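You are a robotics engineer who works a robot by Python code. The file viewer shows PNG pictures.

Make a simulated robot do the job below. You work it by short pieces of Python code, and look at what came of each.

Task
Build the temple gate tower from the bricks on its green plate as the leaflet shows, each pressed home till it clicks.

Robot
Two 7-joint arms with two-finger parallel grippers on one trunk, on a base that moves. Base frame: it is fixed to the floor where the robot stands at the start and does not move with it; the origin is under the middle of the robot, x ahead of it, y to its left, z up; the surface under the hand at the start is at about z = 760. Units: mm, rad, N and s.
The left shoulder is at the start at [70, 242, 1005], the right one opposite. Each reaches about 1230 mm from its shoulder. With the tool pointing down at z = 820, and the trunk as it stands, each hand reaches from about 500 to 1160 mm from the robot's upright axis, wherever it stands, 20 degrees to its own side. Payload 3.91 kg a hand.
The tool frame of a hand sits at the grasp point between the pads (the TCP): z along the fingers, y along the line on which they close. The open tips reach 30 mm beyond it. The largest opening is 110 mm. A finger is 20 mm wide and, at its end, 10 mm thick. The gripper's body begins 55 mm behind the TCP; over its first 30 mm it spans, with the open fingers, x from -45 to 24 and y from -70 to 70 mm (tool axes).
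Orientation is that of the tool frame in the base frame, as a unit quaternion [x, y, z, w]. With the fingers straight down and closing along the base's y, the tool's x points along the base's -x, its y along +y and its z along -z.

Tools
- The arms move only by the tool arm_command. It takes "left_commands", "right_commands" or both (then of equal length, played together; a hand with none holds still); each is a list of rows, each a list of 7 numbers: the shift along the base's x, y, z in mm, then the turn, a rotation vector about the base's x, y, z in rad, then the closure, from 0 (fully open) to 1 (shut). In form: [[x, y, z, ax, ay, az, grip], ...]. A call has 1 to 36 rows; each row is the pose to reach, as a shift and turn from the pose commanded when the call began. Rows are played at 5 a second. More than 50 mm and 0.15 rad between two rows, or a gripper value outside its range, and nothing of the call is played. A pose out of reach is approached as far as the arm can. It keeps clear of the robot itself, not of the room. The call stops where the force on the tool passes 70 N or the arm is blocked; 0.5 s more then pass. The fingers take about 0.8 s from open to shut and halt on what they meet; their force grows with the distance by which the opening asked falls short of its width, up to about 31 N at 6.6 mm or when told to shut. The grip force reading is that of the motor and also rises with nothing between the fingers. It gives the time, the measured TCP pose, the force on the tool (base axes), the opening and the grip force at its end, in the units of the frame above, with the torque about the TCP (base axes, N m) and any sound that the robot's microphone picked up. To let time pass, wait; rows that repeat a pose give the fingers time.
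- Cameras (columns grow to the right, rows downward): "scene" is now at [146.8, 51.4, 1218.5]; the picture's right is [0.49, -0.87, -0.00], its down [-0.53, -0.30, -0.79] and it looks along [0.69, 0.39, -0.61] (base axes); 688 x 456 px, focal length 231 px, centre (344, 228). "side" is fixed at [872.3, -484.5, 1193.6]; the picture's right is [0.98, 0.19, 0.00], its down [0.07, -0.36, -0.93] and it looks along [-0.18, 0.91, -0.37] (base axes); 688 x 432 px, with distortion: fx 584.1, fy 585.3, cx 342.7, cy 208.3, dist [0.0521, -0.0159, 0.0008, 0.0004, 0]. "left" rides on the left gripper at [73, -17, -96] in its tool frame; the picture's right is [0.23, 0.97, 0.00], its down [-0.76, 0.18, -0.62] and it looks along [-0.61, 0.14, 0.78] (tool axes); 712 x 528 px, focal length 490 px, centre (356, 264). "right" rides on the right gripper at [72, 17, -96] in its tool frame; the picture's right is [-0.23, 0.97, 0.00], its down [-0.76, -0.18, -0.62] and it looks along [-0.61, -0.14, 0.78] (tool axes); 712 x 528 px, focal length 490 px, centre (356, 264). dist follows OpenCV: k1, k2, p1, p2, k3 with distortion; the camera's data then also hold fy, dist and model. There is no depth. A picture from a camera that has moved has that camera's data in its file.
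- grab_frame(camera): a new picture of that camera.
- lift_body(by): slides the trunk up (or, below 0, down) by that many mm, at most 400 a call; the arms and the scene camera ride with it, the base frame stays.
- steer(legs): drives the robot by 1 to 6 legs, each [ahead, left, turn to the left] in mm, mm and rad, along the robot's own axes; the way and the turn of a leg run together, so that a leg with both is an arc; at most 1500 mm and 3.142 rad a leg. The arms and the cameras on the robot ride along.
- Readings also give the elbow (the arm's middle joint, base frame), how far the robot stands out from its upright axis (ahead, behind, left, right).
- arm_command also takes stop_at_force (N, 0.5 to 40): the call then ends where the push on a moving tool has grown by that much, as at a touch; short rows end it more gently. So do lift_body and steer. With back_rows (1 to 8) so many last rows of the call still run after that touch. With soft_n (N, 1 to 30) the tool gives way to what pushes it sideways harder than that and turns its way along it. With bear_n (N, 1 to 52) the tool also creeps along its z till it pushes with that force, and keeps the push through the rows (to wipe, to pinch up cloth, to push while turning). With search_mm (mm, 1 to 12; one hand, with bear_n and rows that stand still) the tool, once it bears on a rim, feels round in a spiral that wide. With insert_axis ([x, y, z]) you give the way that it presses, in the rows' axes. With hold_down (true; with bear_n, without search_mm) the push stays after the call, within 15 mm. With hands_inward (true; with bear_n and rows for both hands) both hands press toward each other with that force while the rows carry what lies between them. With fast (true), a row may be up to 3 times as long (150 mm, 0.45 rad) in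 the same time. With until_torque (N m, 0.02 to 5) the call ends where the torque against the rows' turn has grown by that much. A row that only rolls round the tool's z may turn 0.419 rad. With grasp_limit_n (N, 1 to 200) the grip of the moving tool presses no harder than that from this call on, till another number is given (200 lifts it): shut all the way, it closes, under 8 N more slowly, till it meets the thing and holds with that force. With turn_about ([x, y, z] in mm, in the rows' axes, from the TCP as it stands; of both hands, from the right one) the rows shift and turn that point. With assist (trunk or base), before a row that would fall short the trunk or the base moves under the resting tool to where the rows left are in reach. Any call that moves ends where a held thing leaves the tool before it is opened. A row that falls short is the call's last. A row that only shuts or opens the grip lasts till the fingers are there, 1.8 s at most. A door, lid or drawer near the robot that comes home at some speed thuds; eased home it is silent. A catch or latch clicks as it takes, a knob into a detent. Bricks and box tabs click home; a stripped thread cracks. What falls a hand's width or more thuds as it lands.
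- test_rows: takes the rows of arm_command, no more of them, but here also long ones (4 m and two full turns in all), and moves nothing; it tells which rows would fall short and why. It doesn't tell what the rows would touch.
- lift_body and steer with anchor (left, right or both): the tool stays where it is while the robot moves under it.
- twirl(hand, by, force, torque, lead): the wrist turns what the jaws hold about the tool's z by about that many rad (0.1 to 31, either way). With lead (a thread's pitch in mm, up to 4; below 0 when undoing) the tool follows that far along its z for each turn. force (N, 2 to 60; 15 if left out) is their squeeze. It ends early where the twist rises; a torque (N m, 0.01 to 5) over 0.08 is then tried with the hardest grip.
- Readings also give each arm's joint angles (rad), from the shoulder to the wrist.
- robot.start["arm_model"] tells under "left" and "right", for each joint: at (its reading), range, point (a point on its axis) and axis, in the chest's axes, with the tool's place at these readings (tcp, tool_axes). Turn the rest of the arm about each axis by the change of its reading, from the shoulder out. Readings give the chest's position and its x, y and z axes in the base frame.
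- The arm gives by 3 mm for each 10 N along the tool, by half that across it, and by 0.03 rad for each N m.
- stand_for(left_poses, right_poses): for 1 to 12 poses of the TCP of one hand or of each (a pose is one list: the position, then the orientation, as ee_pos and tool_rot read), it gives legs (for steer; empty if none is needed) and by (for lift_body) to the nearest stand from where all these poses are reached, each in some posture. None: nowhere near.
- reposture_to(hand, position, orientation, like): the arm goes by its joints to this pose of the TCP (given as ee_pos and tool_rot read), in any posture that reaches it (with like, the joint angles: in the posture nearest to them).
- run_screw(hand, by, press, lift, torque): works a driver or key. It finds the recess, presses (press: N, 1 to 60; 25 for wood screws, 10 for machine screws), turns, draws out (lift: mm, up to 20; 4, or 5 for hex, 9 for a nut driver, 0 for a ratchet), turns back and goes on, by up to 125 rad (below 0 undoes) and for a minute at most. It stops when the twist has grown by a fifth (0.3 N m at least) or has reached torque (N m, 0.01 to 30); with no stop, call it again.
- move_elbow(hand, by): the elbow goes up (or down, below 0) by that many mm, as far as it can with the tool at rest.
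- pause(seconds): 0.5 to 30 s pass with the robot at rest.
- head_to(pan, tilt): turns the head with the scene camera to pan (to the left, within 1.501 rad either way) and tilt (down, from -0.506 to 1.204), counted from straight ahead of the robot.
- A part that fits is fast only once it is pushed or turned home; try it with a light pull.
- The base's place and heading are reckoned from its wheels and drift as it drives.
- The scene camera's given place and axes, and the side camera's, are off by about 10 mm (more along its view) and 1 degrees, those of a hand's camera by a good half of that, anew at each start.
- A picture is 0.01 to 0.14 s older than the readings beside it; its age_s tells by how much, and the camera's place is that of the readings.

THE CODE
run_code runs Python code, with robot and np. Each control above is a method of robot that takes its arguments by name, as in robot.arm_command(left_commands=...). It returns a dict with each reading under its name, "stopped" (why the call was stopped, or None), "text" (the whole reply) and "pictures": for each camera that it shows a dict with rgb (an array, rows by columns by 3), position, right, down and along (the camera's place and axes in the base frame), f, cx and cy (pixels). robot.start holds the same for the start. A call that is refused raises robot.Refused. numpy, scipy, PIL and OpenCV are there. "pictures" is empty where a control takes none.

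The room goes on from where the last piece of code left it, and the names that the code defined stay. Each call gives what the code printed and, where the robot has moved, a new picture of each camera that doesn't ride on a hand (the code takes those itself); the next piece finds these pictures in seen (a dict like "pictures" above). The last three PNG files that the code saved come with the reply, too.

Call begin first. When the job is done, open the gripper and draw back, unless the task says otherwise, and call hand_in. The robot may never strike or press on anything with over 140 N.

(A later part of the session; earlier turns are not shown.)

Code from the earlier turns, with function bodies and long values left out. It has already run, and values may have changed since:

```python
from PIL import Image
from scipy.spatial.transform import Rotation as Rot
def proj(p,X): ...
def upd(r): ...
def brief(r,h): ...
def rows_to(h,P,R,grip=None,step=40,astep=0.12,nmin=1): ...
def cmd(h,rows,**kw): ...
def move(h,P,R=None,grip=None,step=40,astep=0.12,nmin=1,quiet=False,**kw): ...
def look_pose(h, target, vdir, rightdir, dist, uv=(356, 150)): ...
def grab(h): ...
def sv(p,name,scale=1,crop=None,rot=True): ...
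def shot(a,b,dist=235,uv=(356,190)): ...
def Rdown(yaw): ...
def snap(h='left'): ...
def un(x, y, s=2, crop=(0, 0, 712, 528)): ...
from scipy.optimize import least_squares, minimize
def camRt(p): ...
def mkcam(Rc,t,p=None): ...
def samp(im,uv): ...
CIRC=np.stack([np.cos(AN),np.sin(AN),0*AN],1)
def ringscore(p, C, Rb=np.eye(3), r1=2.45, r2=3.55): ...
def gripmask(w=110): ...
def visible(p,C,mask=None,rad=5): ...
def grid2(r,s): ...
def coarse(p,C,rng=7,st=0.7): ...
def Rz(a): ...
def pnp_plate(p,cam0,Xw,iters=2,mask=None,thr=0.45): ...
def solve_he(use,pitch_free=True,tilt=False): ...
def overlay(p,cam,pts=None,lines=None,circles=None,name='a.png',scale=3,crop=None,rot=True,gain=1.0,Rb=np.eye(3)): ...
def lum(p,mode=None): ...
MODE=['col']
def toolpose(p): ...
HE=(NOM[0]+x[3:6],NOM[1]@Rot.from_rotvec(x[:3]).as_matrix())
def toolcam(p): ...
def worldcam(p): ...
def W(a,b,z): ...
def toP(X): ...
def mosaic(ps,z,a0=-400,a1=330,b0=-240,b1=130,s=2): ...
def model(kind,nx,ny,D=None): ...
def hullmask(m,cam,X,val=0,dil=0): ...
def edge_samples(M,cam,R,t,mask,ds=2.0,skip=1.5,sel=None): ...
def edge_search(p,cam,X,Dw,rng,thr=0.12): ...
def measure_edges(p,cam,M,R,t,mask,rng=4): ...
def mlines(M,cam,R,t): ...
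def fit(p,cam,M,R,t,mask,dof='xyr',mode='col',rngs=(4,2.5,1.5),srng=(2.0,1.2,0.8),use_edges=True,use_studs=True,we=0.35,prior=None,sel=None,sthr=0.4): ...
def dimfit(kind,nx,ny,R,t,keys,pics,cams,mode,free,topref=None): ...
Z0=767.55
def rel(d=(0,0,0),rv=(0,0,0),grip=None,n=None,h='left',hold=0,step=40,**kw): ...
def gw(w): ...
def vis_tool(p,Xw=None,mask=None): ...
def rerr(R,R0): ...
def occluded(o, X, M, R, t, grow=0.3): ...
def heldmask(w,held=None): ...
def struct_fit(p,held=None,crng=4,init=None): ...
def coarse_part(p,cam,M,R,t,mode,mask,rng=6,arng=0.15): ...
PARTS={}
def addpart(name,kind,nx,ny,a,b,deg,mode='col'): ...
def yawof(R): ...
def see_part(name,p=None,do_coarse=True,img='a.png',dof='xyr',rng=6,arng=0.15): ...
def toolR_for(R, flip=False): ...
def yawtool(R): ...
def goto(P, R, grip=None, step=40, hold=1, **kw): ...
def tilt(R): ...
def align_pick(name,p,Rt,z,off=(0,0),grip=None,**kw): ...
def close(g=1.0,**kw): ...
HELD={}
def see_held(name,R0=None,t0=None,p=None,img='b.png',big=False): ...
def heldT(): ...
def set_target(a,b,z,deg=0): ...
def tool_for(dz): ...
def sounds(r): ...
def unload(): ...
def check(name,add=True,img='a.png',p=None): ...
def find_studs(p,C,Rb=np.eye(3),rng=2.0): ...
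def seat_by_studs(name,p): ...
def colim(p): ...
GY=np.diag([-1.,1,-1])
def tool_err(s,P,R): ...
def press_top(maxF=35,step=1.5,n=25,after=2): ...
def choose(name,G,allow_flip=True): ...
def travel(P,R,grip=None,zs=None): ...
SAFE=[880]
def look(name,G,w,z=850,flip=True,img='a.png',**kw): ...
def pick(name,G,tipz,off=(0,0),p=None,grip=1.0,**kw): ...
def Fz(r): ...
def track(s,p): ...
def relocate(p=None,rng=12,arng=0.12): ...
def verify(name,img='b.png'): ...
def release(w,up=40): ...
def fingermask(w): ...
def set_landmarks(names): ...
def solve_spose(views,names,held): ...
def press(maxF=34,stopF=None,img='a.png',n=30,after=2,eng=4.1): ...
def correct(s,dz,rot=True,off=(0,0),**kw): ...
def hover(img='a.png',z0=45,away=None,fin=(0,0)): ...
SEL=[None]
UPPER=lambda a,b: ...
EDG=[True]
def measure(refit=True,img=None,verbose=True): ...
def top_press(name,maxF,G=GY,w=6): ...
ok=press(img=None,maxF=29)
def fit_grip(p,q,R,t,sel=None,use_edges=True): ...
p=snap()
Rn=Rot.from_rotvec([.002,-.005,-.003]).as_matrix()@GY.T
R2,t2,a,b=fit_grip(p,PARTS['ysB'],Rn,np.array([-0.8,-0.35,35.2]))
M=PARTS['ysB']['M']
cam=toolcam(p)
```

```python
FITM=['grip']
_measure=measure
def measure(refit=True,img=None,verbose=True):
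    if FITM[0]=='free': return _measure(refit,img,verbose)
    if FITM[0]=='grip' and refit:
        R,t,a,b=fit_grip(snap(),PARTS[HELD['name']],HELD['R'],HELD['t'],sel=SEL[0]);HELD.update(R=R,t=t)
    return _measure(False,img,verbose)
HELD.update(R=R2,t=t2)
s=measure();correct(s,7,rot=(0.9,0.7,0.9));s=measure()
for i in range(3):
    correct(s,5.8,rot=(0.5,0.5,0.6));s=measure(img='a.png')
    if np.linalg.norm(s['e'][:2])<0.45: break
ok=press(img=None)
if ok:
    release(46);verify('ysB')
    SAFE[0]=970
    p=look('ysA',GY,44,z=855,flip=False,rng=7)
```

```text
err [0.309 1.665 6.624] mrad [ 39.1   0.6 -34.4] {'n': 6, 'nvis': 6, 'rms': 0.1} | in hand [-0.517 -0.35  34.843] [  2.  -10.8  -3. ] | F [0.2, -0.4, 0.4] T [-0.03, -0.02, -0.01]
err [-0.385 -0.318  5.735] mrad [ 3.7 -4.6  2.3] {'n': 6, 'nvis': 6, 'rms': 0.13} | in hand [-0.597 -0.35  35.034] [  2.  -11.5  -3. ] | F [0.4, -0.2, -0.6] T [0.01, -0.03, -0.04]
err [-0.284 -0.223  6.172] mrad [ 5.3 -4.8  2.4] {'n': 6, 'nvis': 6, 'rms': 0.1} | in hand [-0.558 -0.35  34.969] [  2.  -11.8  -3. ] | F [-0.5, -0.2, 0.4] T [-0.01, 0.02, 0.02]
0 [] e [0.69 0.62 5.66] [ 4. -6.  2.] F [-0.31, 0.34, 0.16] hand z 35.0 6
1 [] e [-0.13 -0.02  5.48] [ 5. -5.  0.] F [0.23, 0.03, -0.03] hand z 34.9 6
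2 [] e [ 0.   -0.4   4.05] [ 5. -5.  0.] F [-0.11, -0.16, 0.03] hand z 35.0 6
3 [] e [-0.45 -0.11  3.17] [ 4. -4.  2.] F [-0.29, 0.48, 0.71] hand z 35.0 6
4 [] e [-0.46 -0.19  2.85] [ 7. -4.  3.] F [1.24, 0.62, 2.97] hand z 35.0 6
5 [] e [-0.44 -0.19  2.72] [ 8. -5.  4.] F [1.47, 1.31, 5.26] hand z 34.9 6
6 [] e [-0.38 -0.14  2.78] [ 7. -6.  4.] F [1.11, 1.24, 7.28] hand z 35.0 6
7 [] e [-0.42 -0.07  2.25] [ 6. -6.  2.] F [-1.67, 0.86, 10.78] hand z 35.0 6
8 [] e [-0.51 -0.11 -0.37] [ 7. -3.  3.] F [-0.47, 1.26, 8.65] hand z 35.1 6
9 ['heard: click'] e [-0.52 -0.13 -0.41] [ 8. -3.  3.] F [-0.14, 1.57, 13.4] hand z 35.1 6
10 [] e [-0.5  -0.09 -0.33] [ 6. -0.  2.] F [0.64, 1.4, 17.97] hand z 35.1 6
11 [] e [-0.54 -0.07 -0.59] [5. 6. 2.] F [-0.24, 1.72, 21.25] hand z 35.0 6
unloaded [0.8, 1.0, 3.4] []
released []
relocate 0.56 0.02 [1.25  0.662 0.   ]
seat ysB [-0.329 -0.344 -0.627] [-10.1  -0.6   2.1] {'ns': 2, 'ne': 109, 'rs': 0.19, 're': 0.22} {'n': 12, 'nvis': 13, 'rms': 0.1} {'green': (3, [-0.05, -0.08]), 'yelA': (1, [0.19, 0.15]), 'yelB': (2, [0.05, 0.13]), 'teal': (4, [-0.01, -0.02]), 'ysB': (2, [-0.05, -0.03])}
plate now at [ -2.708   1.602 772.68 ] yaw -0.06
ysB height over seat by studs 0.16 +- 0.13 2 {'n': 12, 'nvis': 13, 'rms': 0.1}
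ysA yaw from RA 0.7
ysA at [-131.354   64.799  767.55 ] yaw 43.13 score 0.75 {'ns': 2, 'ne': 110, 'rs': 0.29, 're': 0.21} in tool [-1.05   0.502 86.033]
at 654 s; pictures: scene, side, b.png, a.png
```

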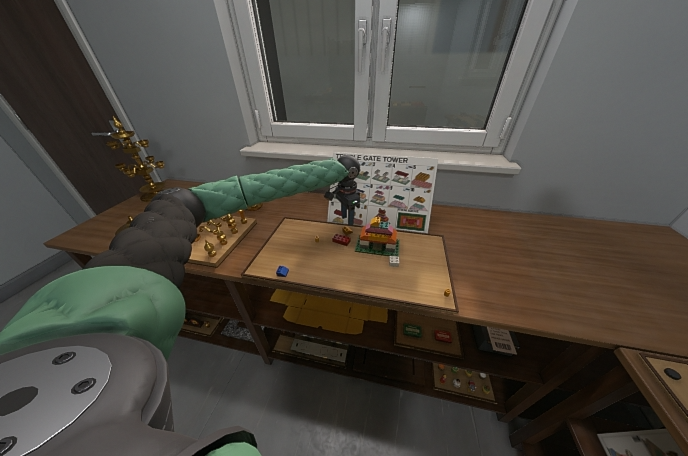

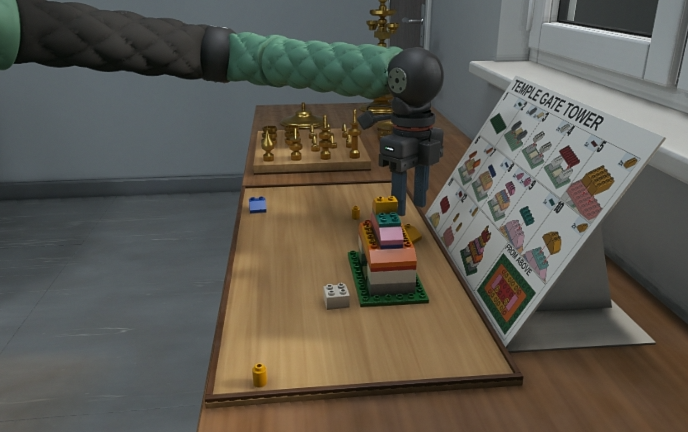

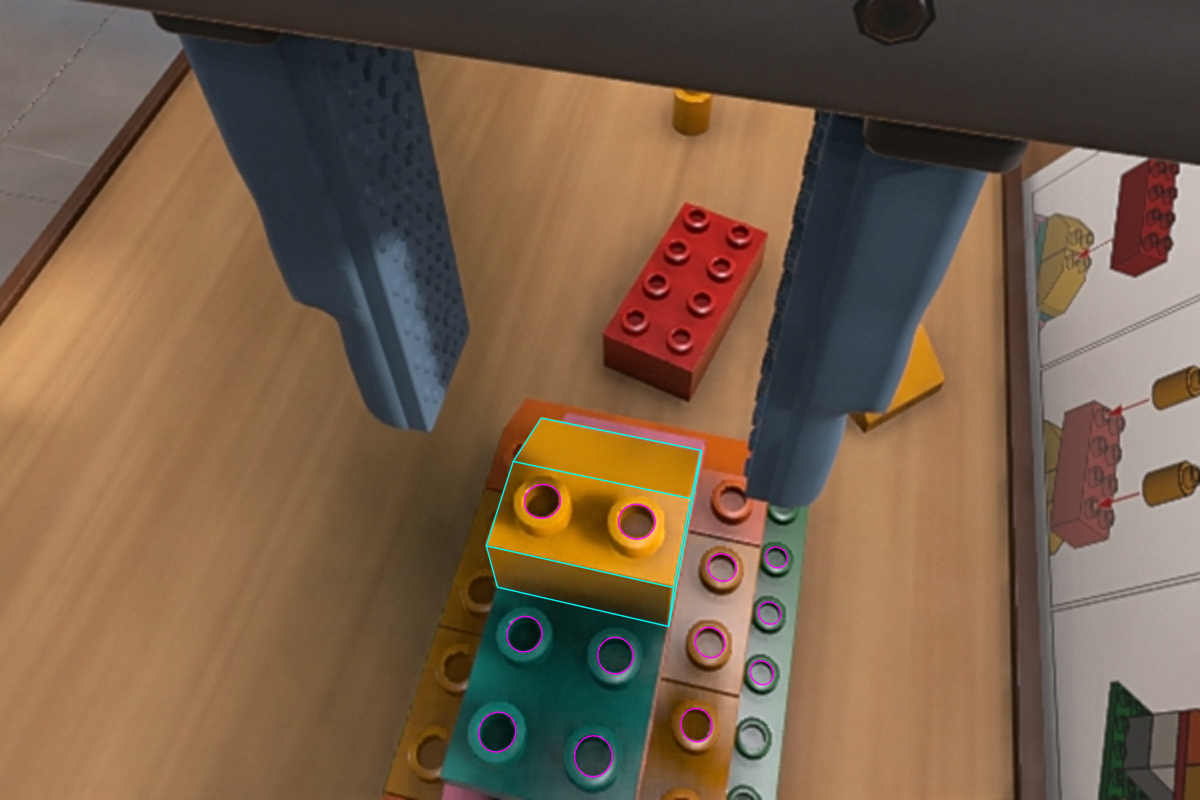

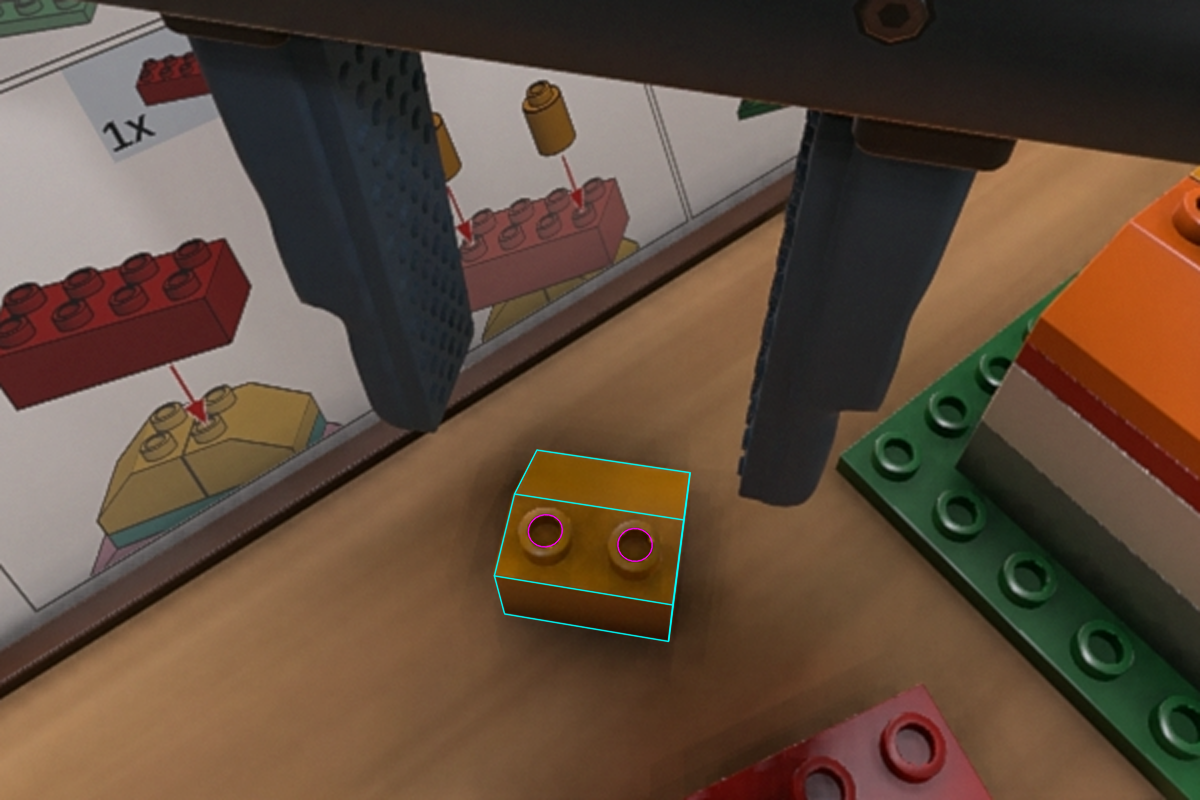

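```python
def grip_refit(name,G,t0,img='b.png'):
    p=snap();Rn=Rot.from_rotvec([.002,-.005,-.003]).as_matrix()@G.T
    R2,t2,a,b=fit_grip(p,PARTS[name],Rn,np.array([t0[0],-0.35,t0[2]]));R2,t2,a,b=fit_grip(p,PARTS[name],R2,t2);print('grip fit',t2,tilt(R2@G),a,b)
    HELD.update(name=name,M=PARTS[name]['M'],R=R2,t=t2);M=HELD['M'];cam=toolcam(p)
    overlay(p,cam,lines=mlines(M,cam,R2,t2),circles=M['studs']@R2.T+t2,Rb=R2,name=img,scale=4,crop=(230,50,500,300),gain=1.3)
if pick('ysA',GY,4.0,off=(-0.5,0),p=p):
    grip_refit('ysA',GY,[-0.6,0,34.8])
    FITM[0]='none'
    set_target(16,0,96.9,0)
    s=hover(away=(2,0),fin=(0.4,0));print(s['per'])
```

```text
ysA at [-132.156   65.306  767.682] yaw 43.29 score None {'ns': 2, 'ne': 104, 'rs': 0.54, 're': 0.31} in tool [-0.175 -0.593 59.544]
grip 31.1 31.0 [0.7, 0.2, 1.4] None
None 31.1 []
held ysA t [-1.87   0.253 35.722] rot(mrad) [-11.7  -2.6 -19.8] {'ns': 2, 'ne': 82, 'rs': 0.28, 're': 0.25}
grip fit [-1.36  -0.35  34.833] [ 2.  -2.8 -3. ] [[-0.13, 0.06], [-0.41, 0.21]] 0.26
err [-0.288  0.057 45.884] mrad [-3.2  1.1 -4.5] {'n': 10, 'nvis': 10, 'rms': 0.12} | in hand [-1.36  -0.35  34.833] [ 2.  -2.8 -3. ] | F [0.3, 0.6, -0.6] T [-0.02, -0.01, 0.01]
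err [ 2.385  0.027 27.548] mrad [-4.2  2.5  3.4] {'n': 10, 'nvis': 10, 'rms': 0.1} | in hand [-1.36  -0.35  34.833] [ 2.  -2.8 -3. ] | F [-0.5, 0.7, 0.7] T [0.01, 0.01, 0.0]
err [ 1.597 -0.236 15.182] mrad [-2.   2.3  4.4] {'n': 5, 'nvis': 5, 'rms': 0.06} | in hand [-1.36  -0.35  34.833] [ 2.  -2.8 -3. ] | F [-0.2, 0.1, -0.2] T [0.0, 0.03, 0.0]
err [1.781 0.835 8.705] mrad [-4.2 -2.7 -7.2] {'n': 2, 'nvis': 2, 'rms': 0.0} | in hand [-1.36  -0.35  34.833] [ 2.  -2.8 -3. ] | F [1.0, -0.3, 0.4] T [0.0, 0.01, 0.01]
err [ 0.923 -0.273  5.101] mrad [ 3.7 -1.7 -4.6] {'n': 2, 'nvis': 2, 'rms': 0.0} | in hand [-1.36  -0.35  34.833] [ 2.  -2.8 -3. ] | F [-0.4, -0.1, -0.8] T [0.0, -0.01, -0.01]
err [0.146 0.054 5.735] mrad [ 3.2 -0.2  4.3] {'n': 7, 'nvis': 7, 'rms': 0.11} | in hand [-1.36  -0.35  34.833] [ 2.  -2.8 -3. ] | F [0.8, -0.3, -0.3] T [-0.01, 0.01, 0.03]
{'green': (5, [0.0, 0.01]), 'yelA': (1, [0.21, 0.05]), 'yelB': (1, [-0.13, -0.08])}
at 669 s; pictures: scene, side, b.png, a.png
```

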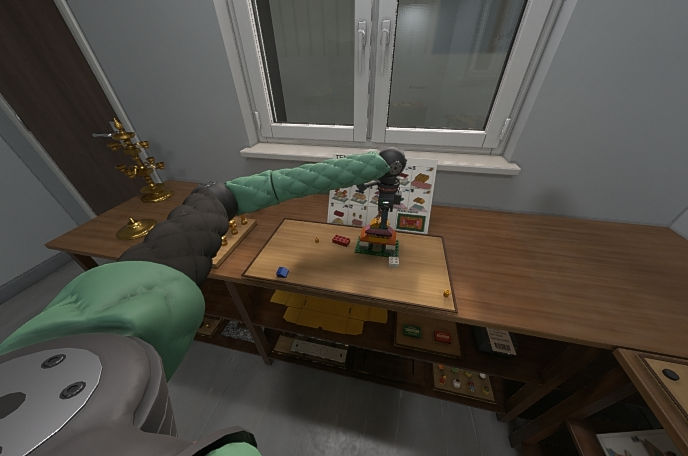

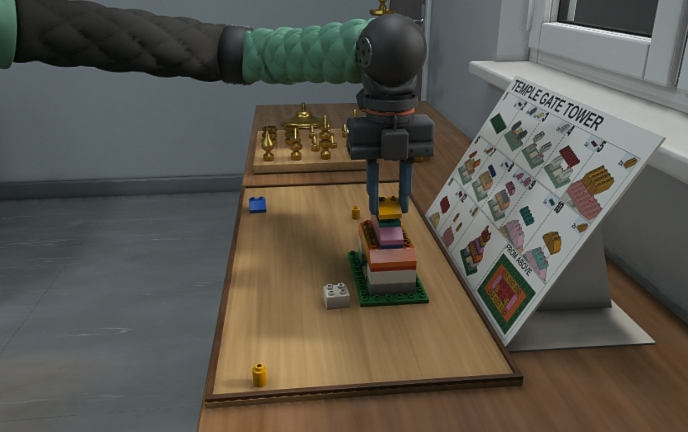

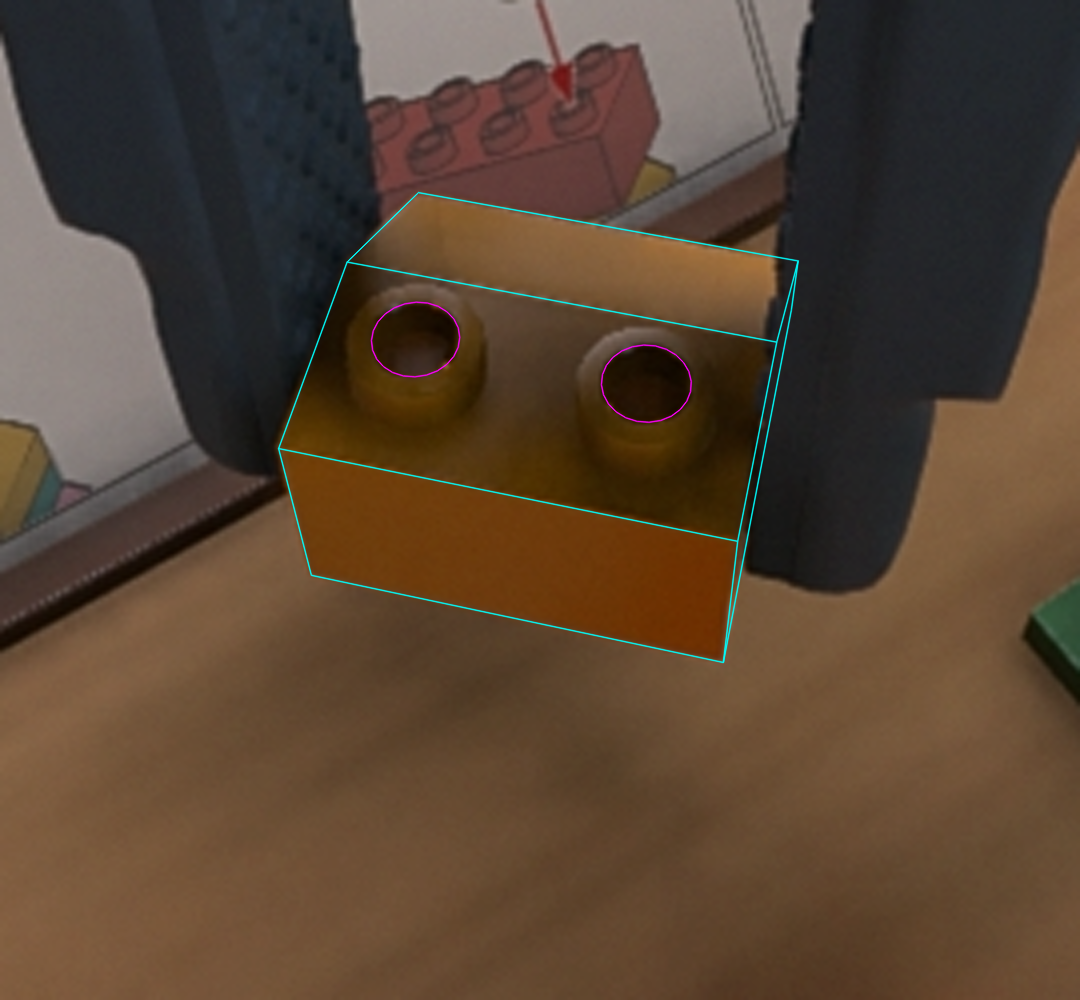

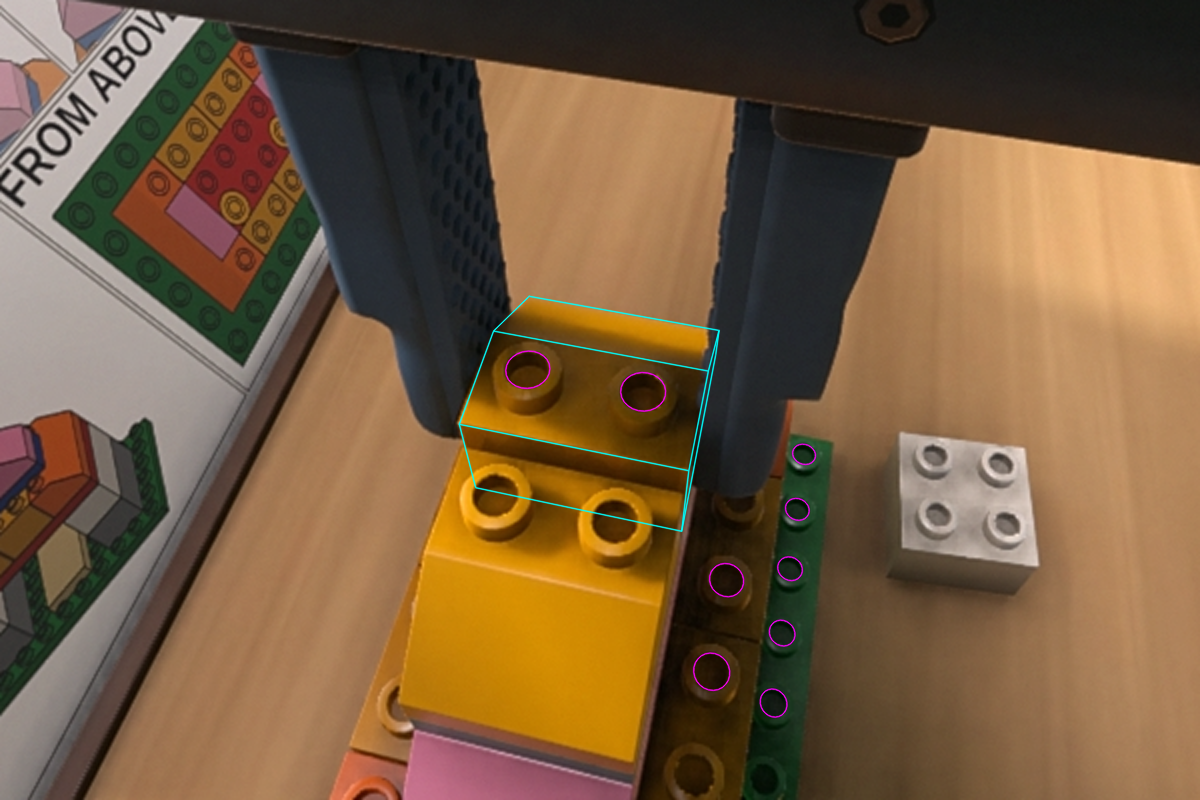

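```python
HM=[0]
def heldmask(w,held=None):
    m=fingermask(w)
    if held is not None:
        M,R,t=held;c=mkcam(HE[1],HE[0]);V=M['verts'].copy()
        if HM[0]: V[V[:,0]<0,2]=np.maximum(V[V[:,0]<0,2],HM[0])
        V=np.r_[V,np.array([s+q*4.7 for s in M['studs'] for q in CIRC[::3]]).reshape(-1,3)]
        hullmask(m,c,V@R.T+t,0,2)
    return m
HM[0]=19.2
s=measure();print(s['per'])
if np.linalg.norm(s['e'][:2]-[0.4,0])>0.45:
    correct(s,5.8,rot=(0.3,0.3,0.5),off=(0.4,0));s=measure()
ok=press(img='a.png')
HM[0]=0
if ok:
    release(46);verify('ysA')
    SAFE[0]=975
    addpart('red','brick',4,2,-142,0,-14)
    p=look('red',GY,46,z=855,flip=False,rng=7,img='c.png')
```

```text
err [ 0.249 -0.094  5.658] mrad [ 4.8 -0.3  3. ] {'n': 9, 'nvis': 9, 'rms': 0.17} | in hand [-1.36  -0.35  34.833] [ 2.  -2.8 -3. ] | F [0.8, -0.3, -0.3] T [-0.01, 0.01, 0.03]
{'green': (5, [-0.03, 0.03]), 'yelA': (1, [0.46, -0.02]), 'yelB': (1, [0.07, -0.24]), 'ysB': (2, [-0.06, 0.04])}
0 [] e [0.41 0.54 4.13] [6. 0. 4.] F [-0.01, 0.1, -0.02] hand z 34.8 4
1 [] e [ 0.12 -0.19  4.29] [7. 0. 2.] F [0.2, -0.36, 0.06] hand z 34.8 4
2 [] e [ 0.44 -0.03  3.21] [7. 1. 2.] F [-0.26, -0.27, 0.37] hand z 34.8 4
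3 [] e [ 0.57 -0.09  2.88] [ 7.  0. -0.] F [0.85, 1.24, 2.36] hand z 34.8 9
4 [] e [ 0.51 -0.09  2.83] [ 9.  0. -0.] F [1.12, 1.24, 3.71] hand z 34.8 4
5 [] e [ 0.54 -0.1   2.77] [ 8.  0. -0.] F [0.74, 1.46, 5.27] hand z 34.8 9
6 [] e [ 0.54 -0.1   2.59] [ 8. -0.  0.] F [0.6, 1.77, 7.24] hand z 34.8 9
7 [] e [ 0.6  -0.1   2.17] [ 9.  0. -1.] F [0.31, 1.53, 10.93] hand z 34.8 4
8 [] e [ 0.55  0.03 -0.28] [8. 0. 3.] F [-0.31, 1.73, 10.86] hand z 34.8 4
9 ['heard: click'] e [ 0.58  0.09 -0.42] [ 6. -1.  3.] F [-3.07, 0.65, 13.23] hand z 34.8 4
10 [] e [ 0.51  0.05 -0.31] [ 6. -4.  3.] F [-1.75, 2.07, 18.04] hand z 34.8 4
11 [] e [ 0.54  0.12 -0.55] [ 6. -4.  4.] F [-1.27, 2.85, 21.68] hand z 34.8 4
unloaded [0.2, 0.7, 2.4] []
released []
relocate 0.72 0.0 [0. 0. 0.]
seat ysA [-2.655 -1.011  4.72 ] [ 0.4 16.6  7.7] {'ns': 2, 'ne': 85, 'rs': 1.08, 're': 0.26} {'n': 11, 'nvis': 11, 'rms': 0.18} {'green': (4, [-0.07, 0.03]), 'yelA': (2, [0.28, -0.13]), 'yelB': (1, [0.45, -0.06]), 'ysB': (2, [-0.13, 0.0]), 'ysA': (2, [-0.02, 0.03])}
plate now at [ -2.603   1.305 773.185] yaw 0.13
ysA height over seat by studs -0.05 +- 0.11 2 {'n': 11, 'nvis': 11, 'rms': 0.18}
red yaw from RA -0.24
red at [-143.221    1.192  767.55 ] yaw -14.03 score 0.74 {'ns': 8, 'ne': 117, 'rs': 0.63, 're': 0.59} in tool [ 1.621  0.987 85.708]
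at 687 s; pictures: scene, side, a.png, b.png, c.png
```

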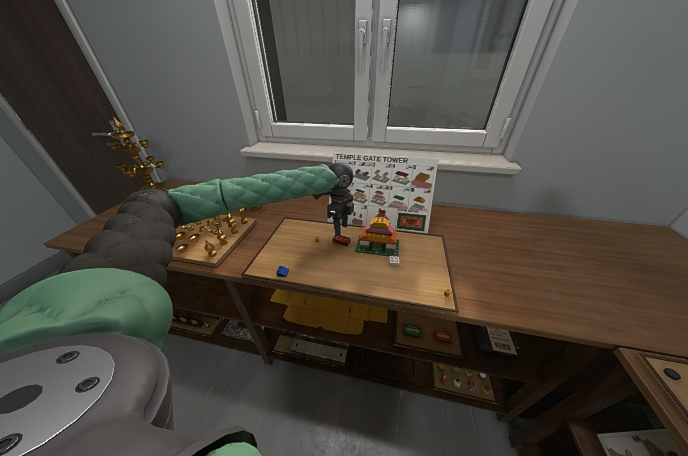

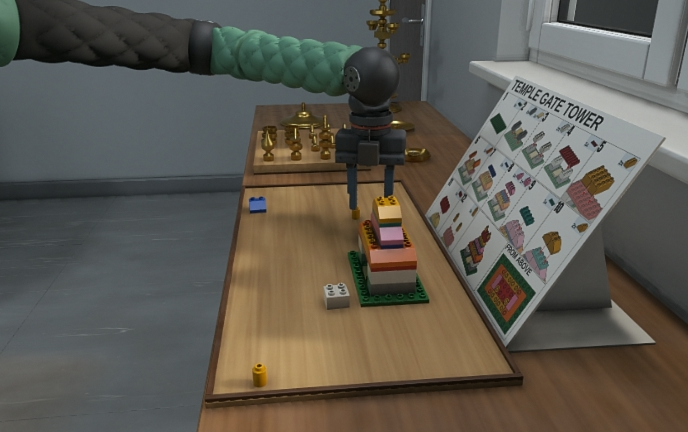

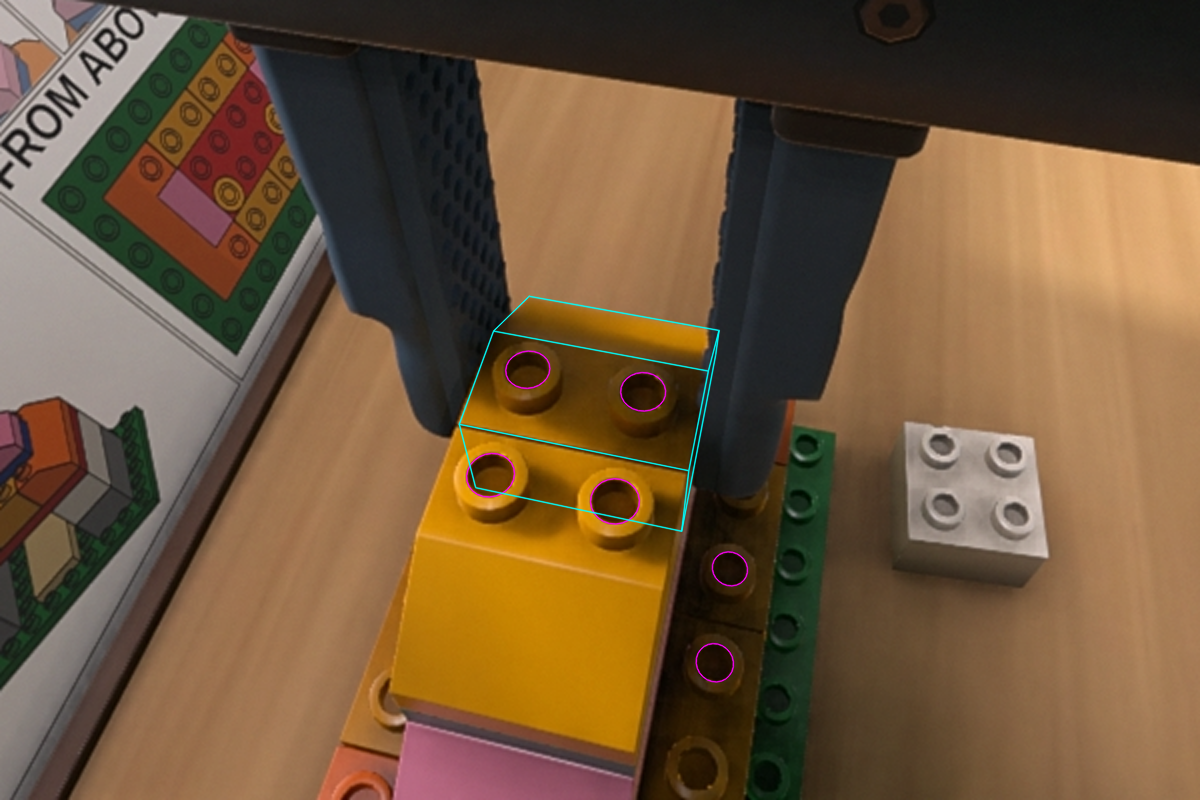

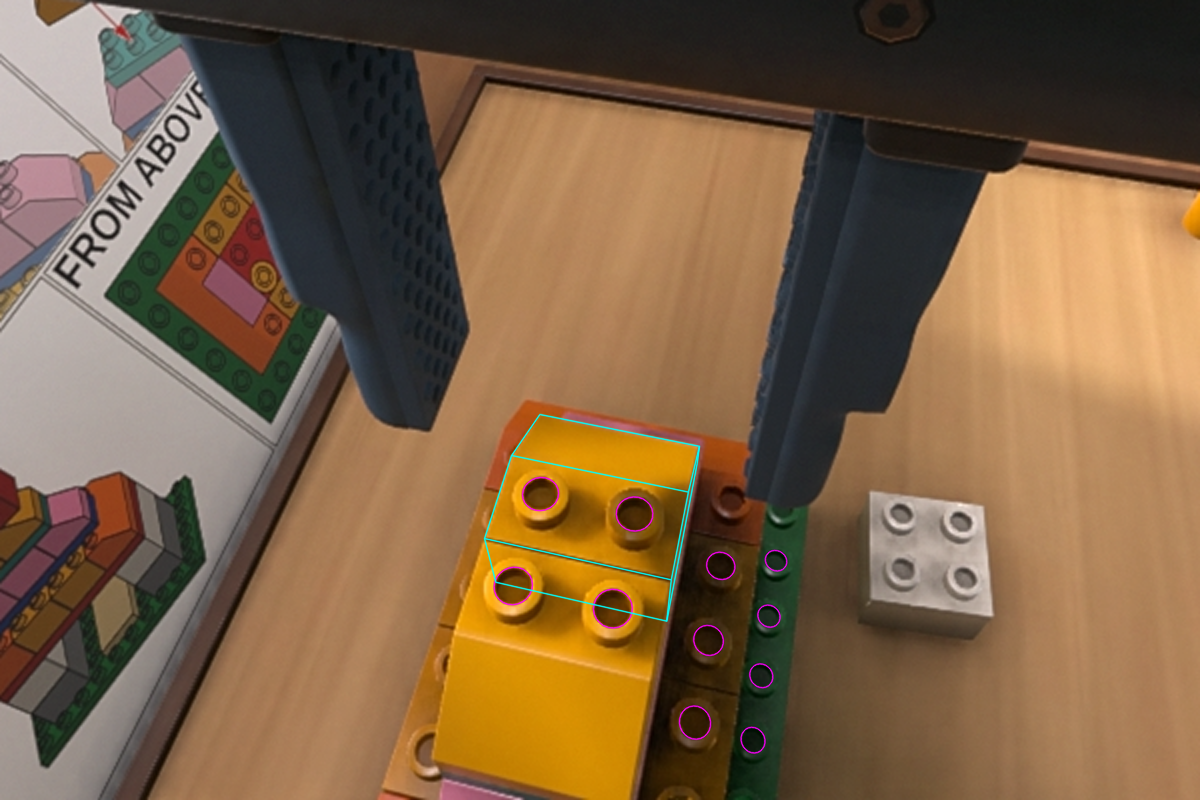

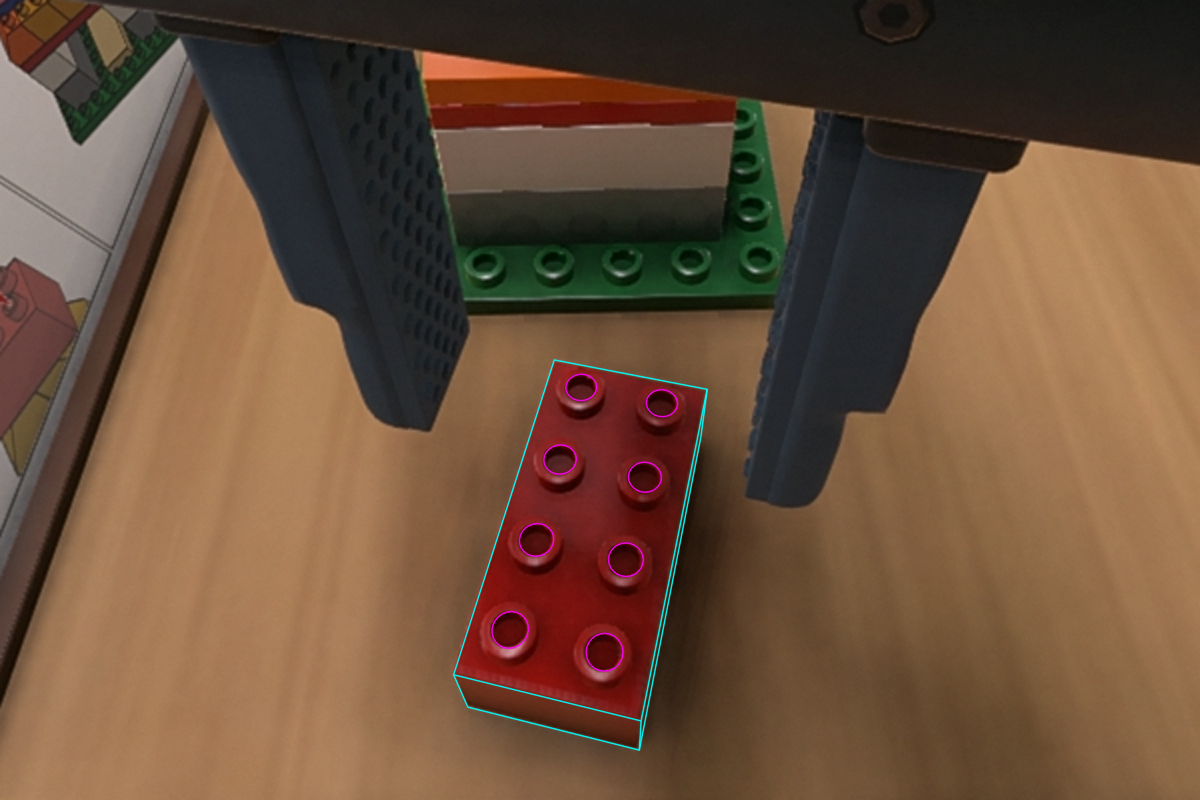

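```python
FITM[0]='free';EDG[0]=False
if pick('red',GY,5.0,p=p):
    set_target(0,0,116.2,0)
    s=hover();print(s['per'])
```

```text
red at [-142.476    1.065  767.408] yaw -14.0 score None {'ns': 8, 'ne': 117, 'rs': 0.44, 're': 0.33} in tool [ 0.47  -0.639 61.514]
grip 30.8 31.1 [-0.1, 1.7, 0.2] None
None 30.8 []
held red t [-1.117 -0.22  35.175] rot(mrad) [-0.1 -4.   1. ] {'ns': 7, 'ne': 86, 'rs': 0.21, 're': 0.09}
err [ 1.155 -0.299 45.646] mrad [-6.   8.5  0.9] {'n': 10, 'nvis': 10, 'rms': 0.1} | in hand [-0.753 -0.176 34.752] [-1.1 -1.4  1. ] | F [0.0, 0.1, 0.0] T [0.01, -0.03, 0.01]
err [ 0.751  0.478 15.565] mrad [-2.6  1.7 -2.1] {'n': 4, 'nvis': 4, 'rms': 0.1} | in hand [-0.673 -0.202 34.669] [ 0.1 -0.2  0.6] | F [0.2, 0.2, -0.4] T [-0.02, -0.01, -0.02]
err [-0.32   0.004  6.658] mrad [-3.4  4.1 -1.3] {'n': 4, 'nvis': 4, 'rms': 0.03} | in hand [-0.587 -0.189 34.577] [-1.4  1.   0.2] | F [0.5, -0.1, -0.7] T [-0.02, -0.02, -0.06]
err [-0.073 -0.153  6.5  ] mrad [-3.5  3.4 -1.3] {'n': 4, 'nvis': 4, 'rms': 0.06} | in hand [-0.611 -0.181 34.602] [-1.5  0.6  0.2] | F [-0.1, -0.1, 0.8] T [0.03, 0.03, -0.03]
{'yelA': (1, [-0.03, 0.09]), 'yelB': (2, [0.04, -0.05]), 'orA': (1, [-0.04, 0.02])}
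at 700 s; pictures: scene, side, b.png, a.png
```

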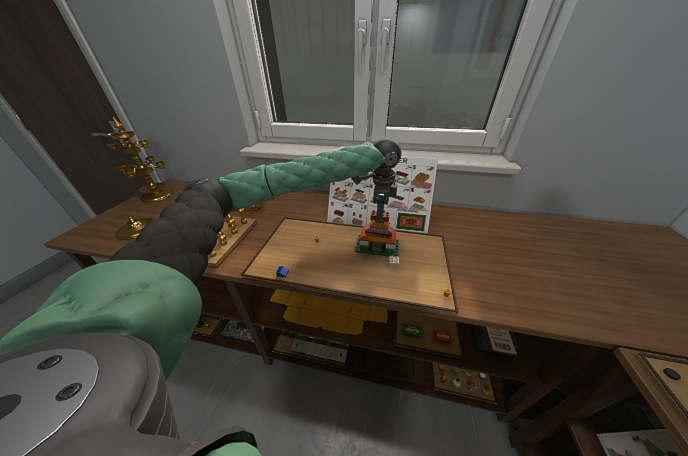

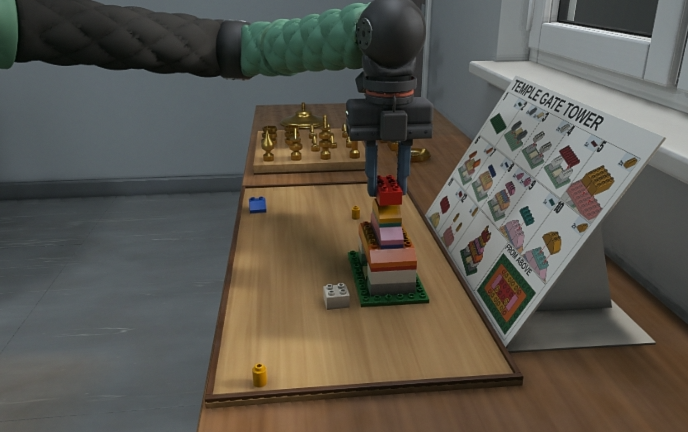

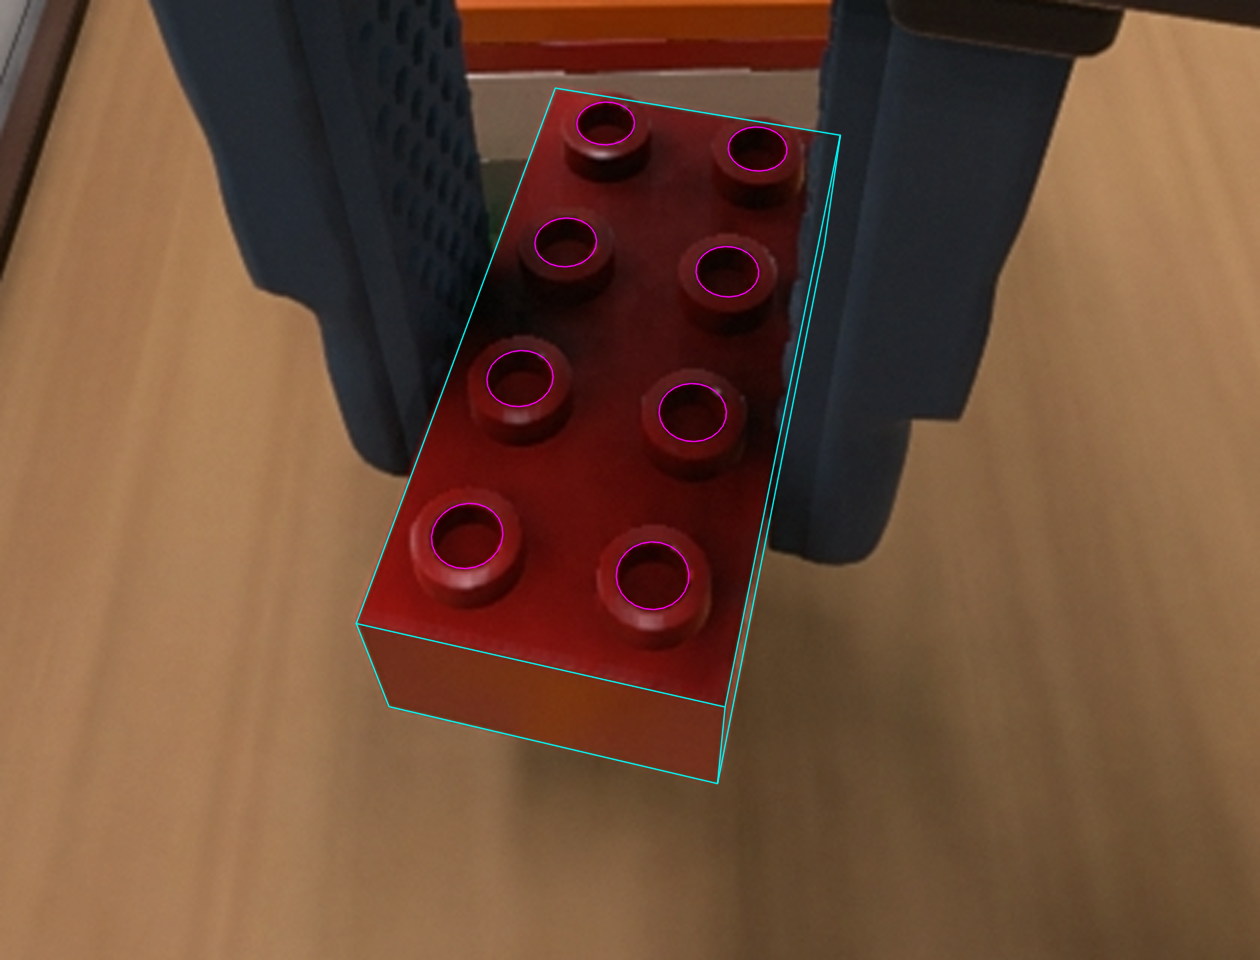

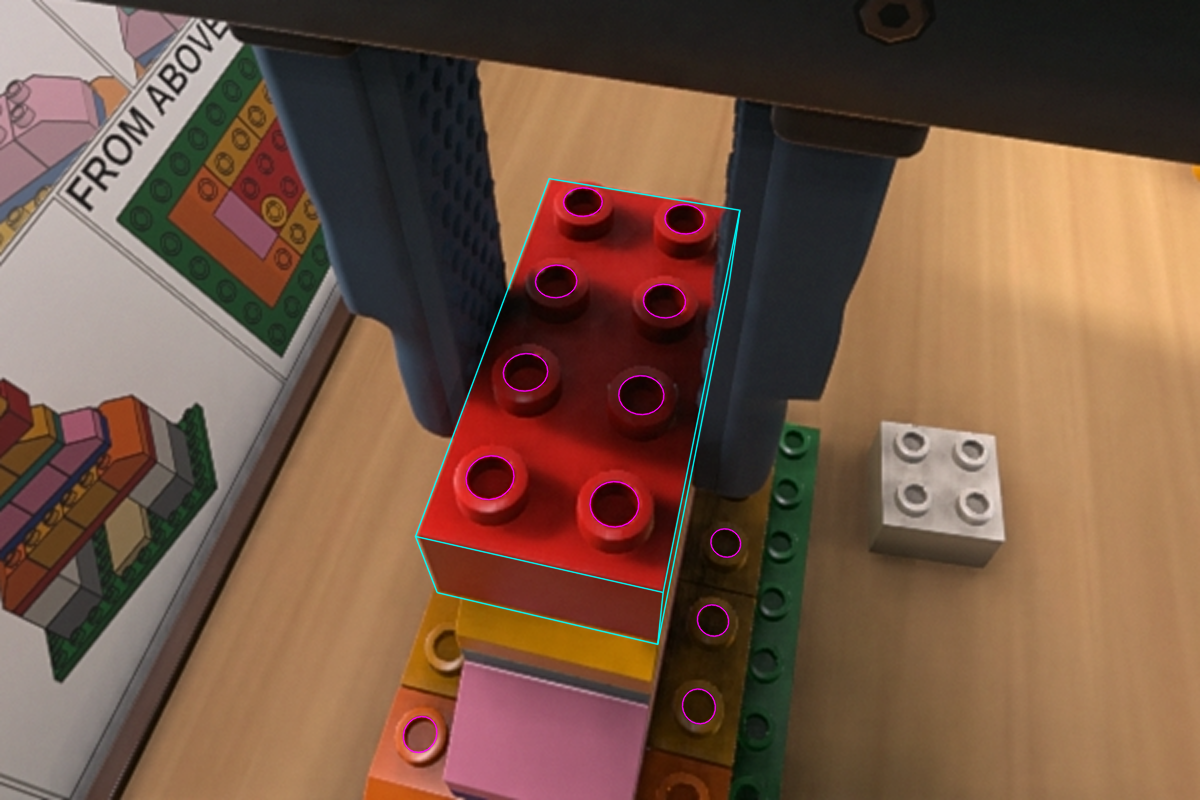

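```python
ok=press(img=None,eng=4.3)
if ok:
    release(46);verify('red')
    SAFE[0]=1000
    addpart('rdB','round',1,1,222,-183,0);addpart('rdA','round',1,1,-237,-13,0)
    p=look('rdB',GY,32,z=850,flip=False,rng=9,arng=0.0,dof='xy')
```

```text
0 [] e [-0.02 -0.59  5.44] [-2.  1. -2.] F [-0.23, 0.03, -0.24] hand z 34.6 9
1 [] e [ 0.22 -0.02  3.87] [-2.  3. -0.] F [-0.26, 0.32, -0.42] hand z 34.6 4
2 [] e [-0.8  -0.68  4.  ] [-2.  3. -0.] F [0.18, -0.03, -0.04] hand z 34.6 9
3 [] e [-0.48 -0.37  3.4 ] [-1.  2.  0.] F [0.17, 1.02, 3.05] hand z 34.6 4
4 [] e [-0.54 -0.41  3.52] [-1.  1. -0.] F [0.86, 1.49, 4.83] hand z 34.5 9
5 [] e [-0.52 -0.37  3.51] [-1.  0. -0.] F [0.57, 1.72, 7.13] hand z 34.6 9
6 [] e [-0.51 -0.39  3.43] [-1. -1. -1.] F [0.3, 2.61, 11.87] hand z 34.5 9
7 [] e [-0.44 -0.35  3.4 ] [-1. -2.  0.] F [0.05, 2.38, 15.15] hand z 34.6 9
8 [] e [-0.44 -0.35  3.36] [-1. -3. -0.] F [0.02, 2.89, 19.71] hand z 34.6 9
9 [] e [-0.44 -0.33  3.32] [-0. -3. -1.] F [-1.1, 2.91, 22.82] hand z 34.6 9
10 [] e [-0.32 -0.27  3.15] [-1. -4. -0.] F [-1.78, 4.28, 28.51] hand z 34.6 9
11 ['heard: click'] e [ 0.62  0.12 -1.04] [ 5. -4.  1.] F [-1.66, 1.94, 22.64] hand z 32.9 4
SLIP
unloaded [0.3, 0.1, 0.7] []
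released []
relocate 0.72 0.0 [-1.543 -1.618  0.   ]
seat red [ 0.462 -0.282 -0.664] [-13.5  -3.7   0.1] {'ns': 8, 'ne': 114, 'rs': 0.25, 're': 0.2} {'n': 17, 'nvis': 17, 'rms': 0.11} {'green': (5, [-0.06, -0.02]), 'yelA': (2, [0.11, -0.06]), 'yelB': (2, [0.07, 0.14]), 'red': (8, [-0.01, -0.01])}
plate now at [ -3.685  -0.575 772.779] yaw 0.32
red height over seat by studs 0.0 +- 0.19 8 {'n': 17, 'nvis': 17, 'rms': 0.11}
rdB yaw from RA 0.0
rdB at [ 221.543 -178.709  767.55 ] yaw 0.0 score 0.93 {'ns': 1, 'ne': 0, 'rs': 0.0, 're': 0} in tool [ 1.525  2.875 82.865]
at 719 s; pictures: scene, side, b.png, a.png
```

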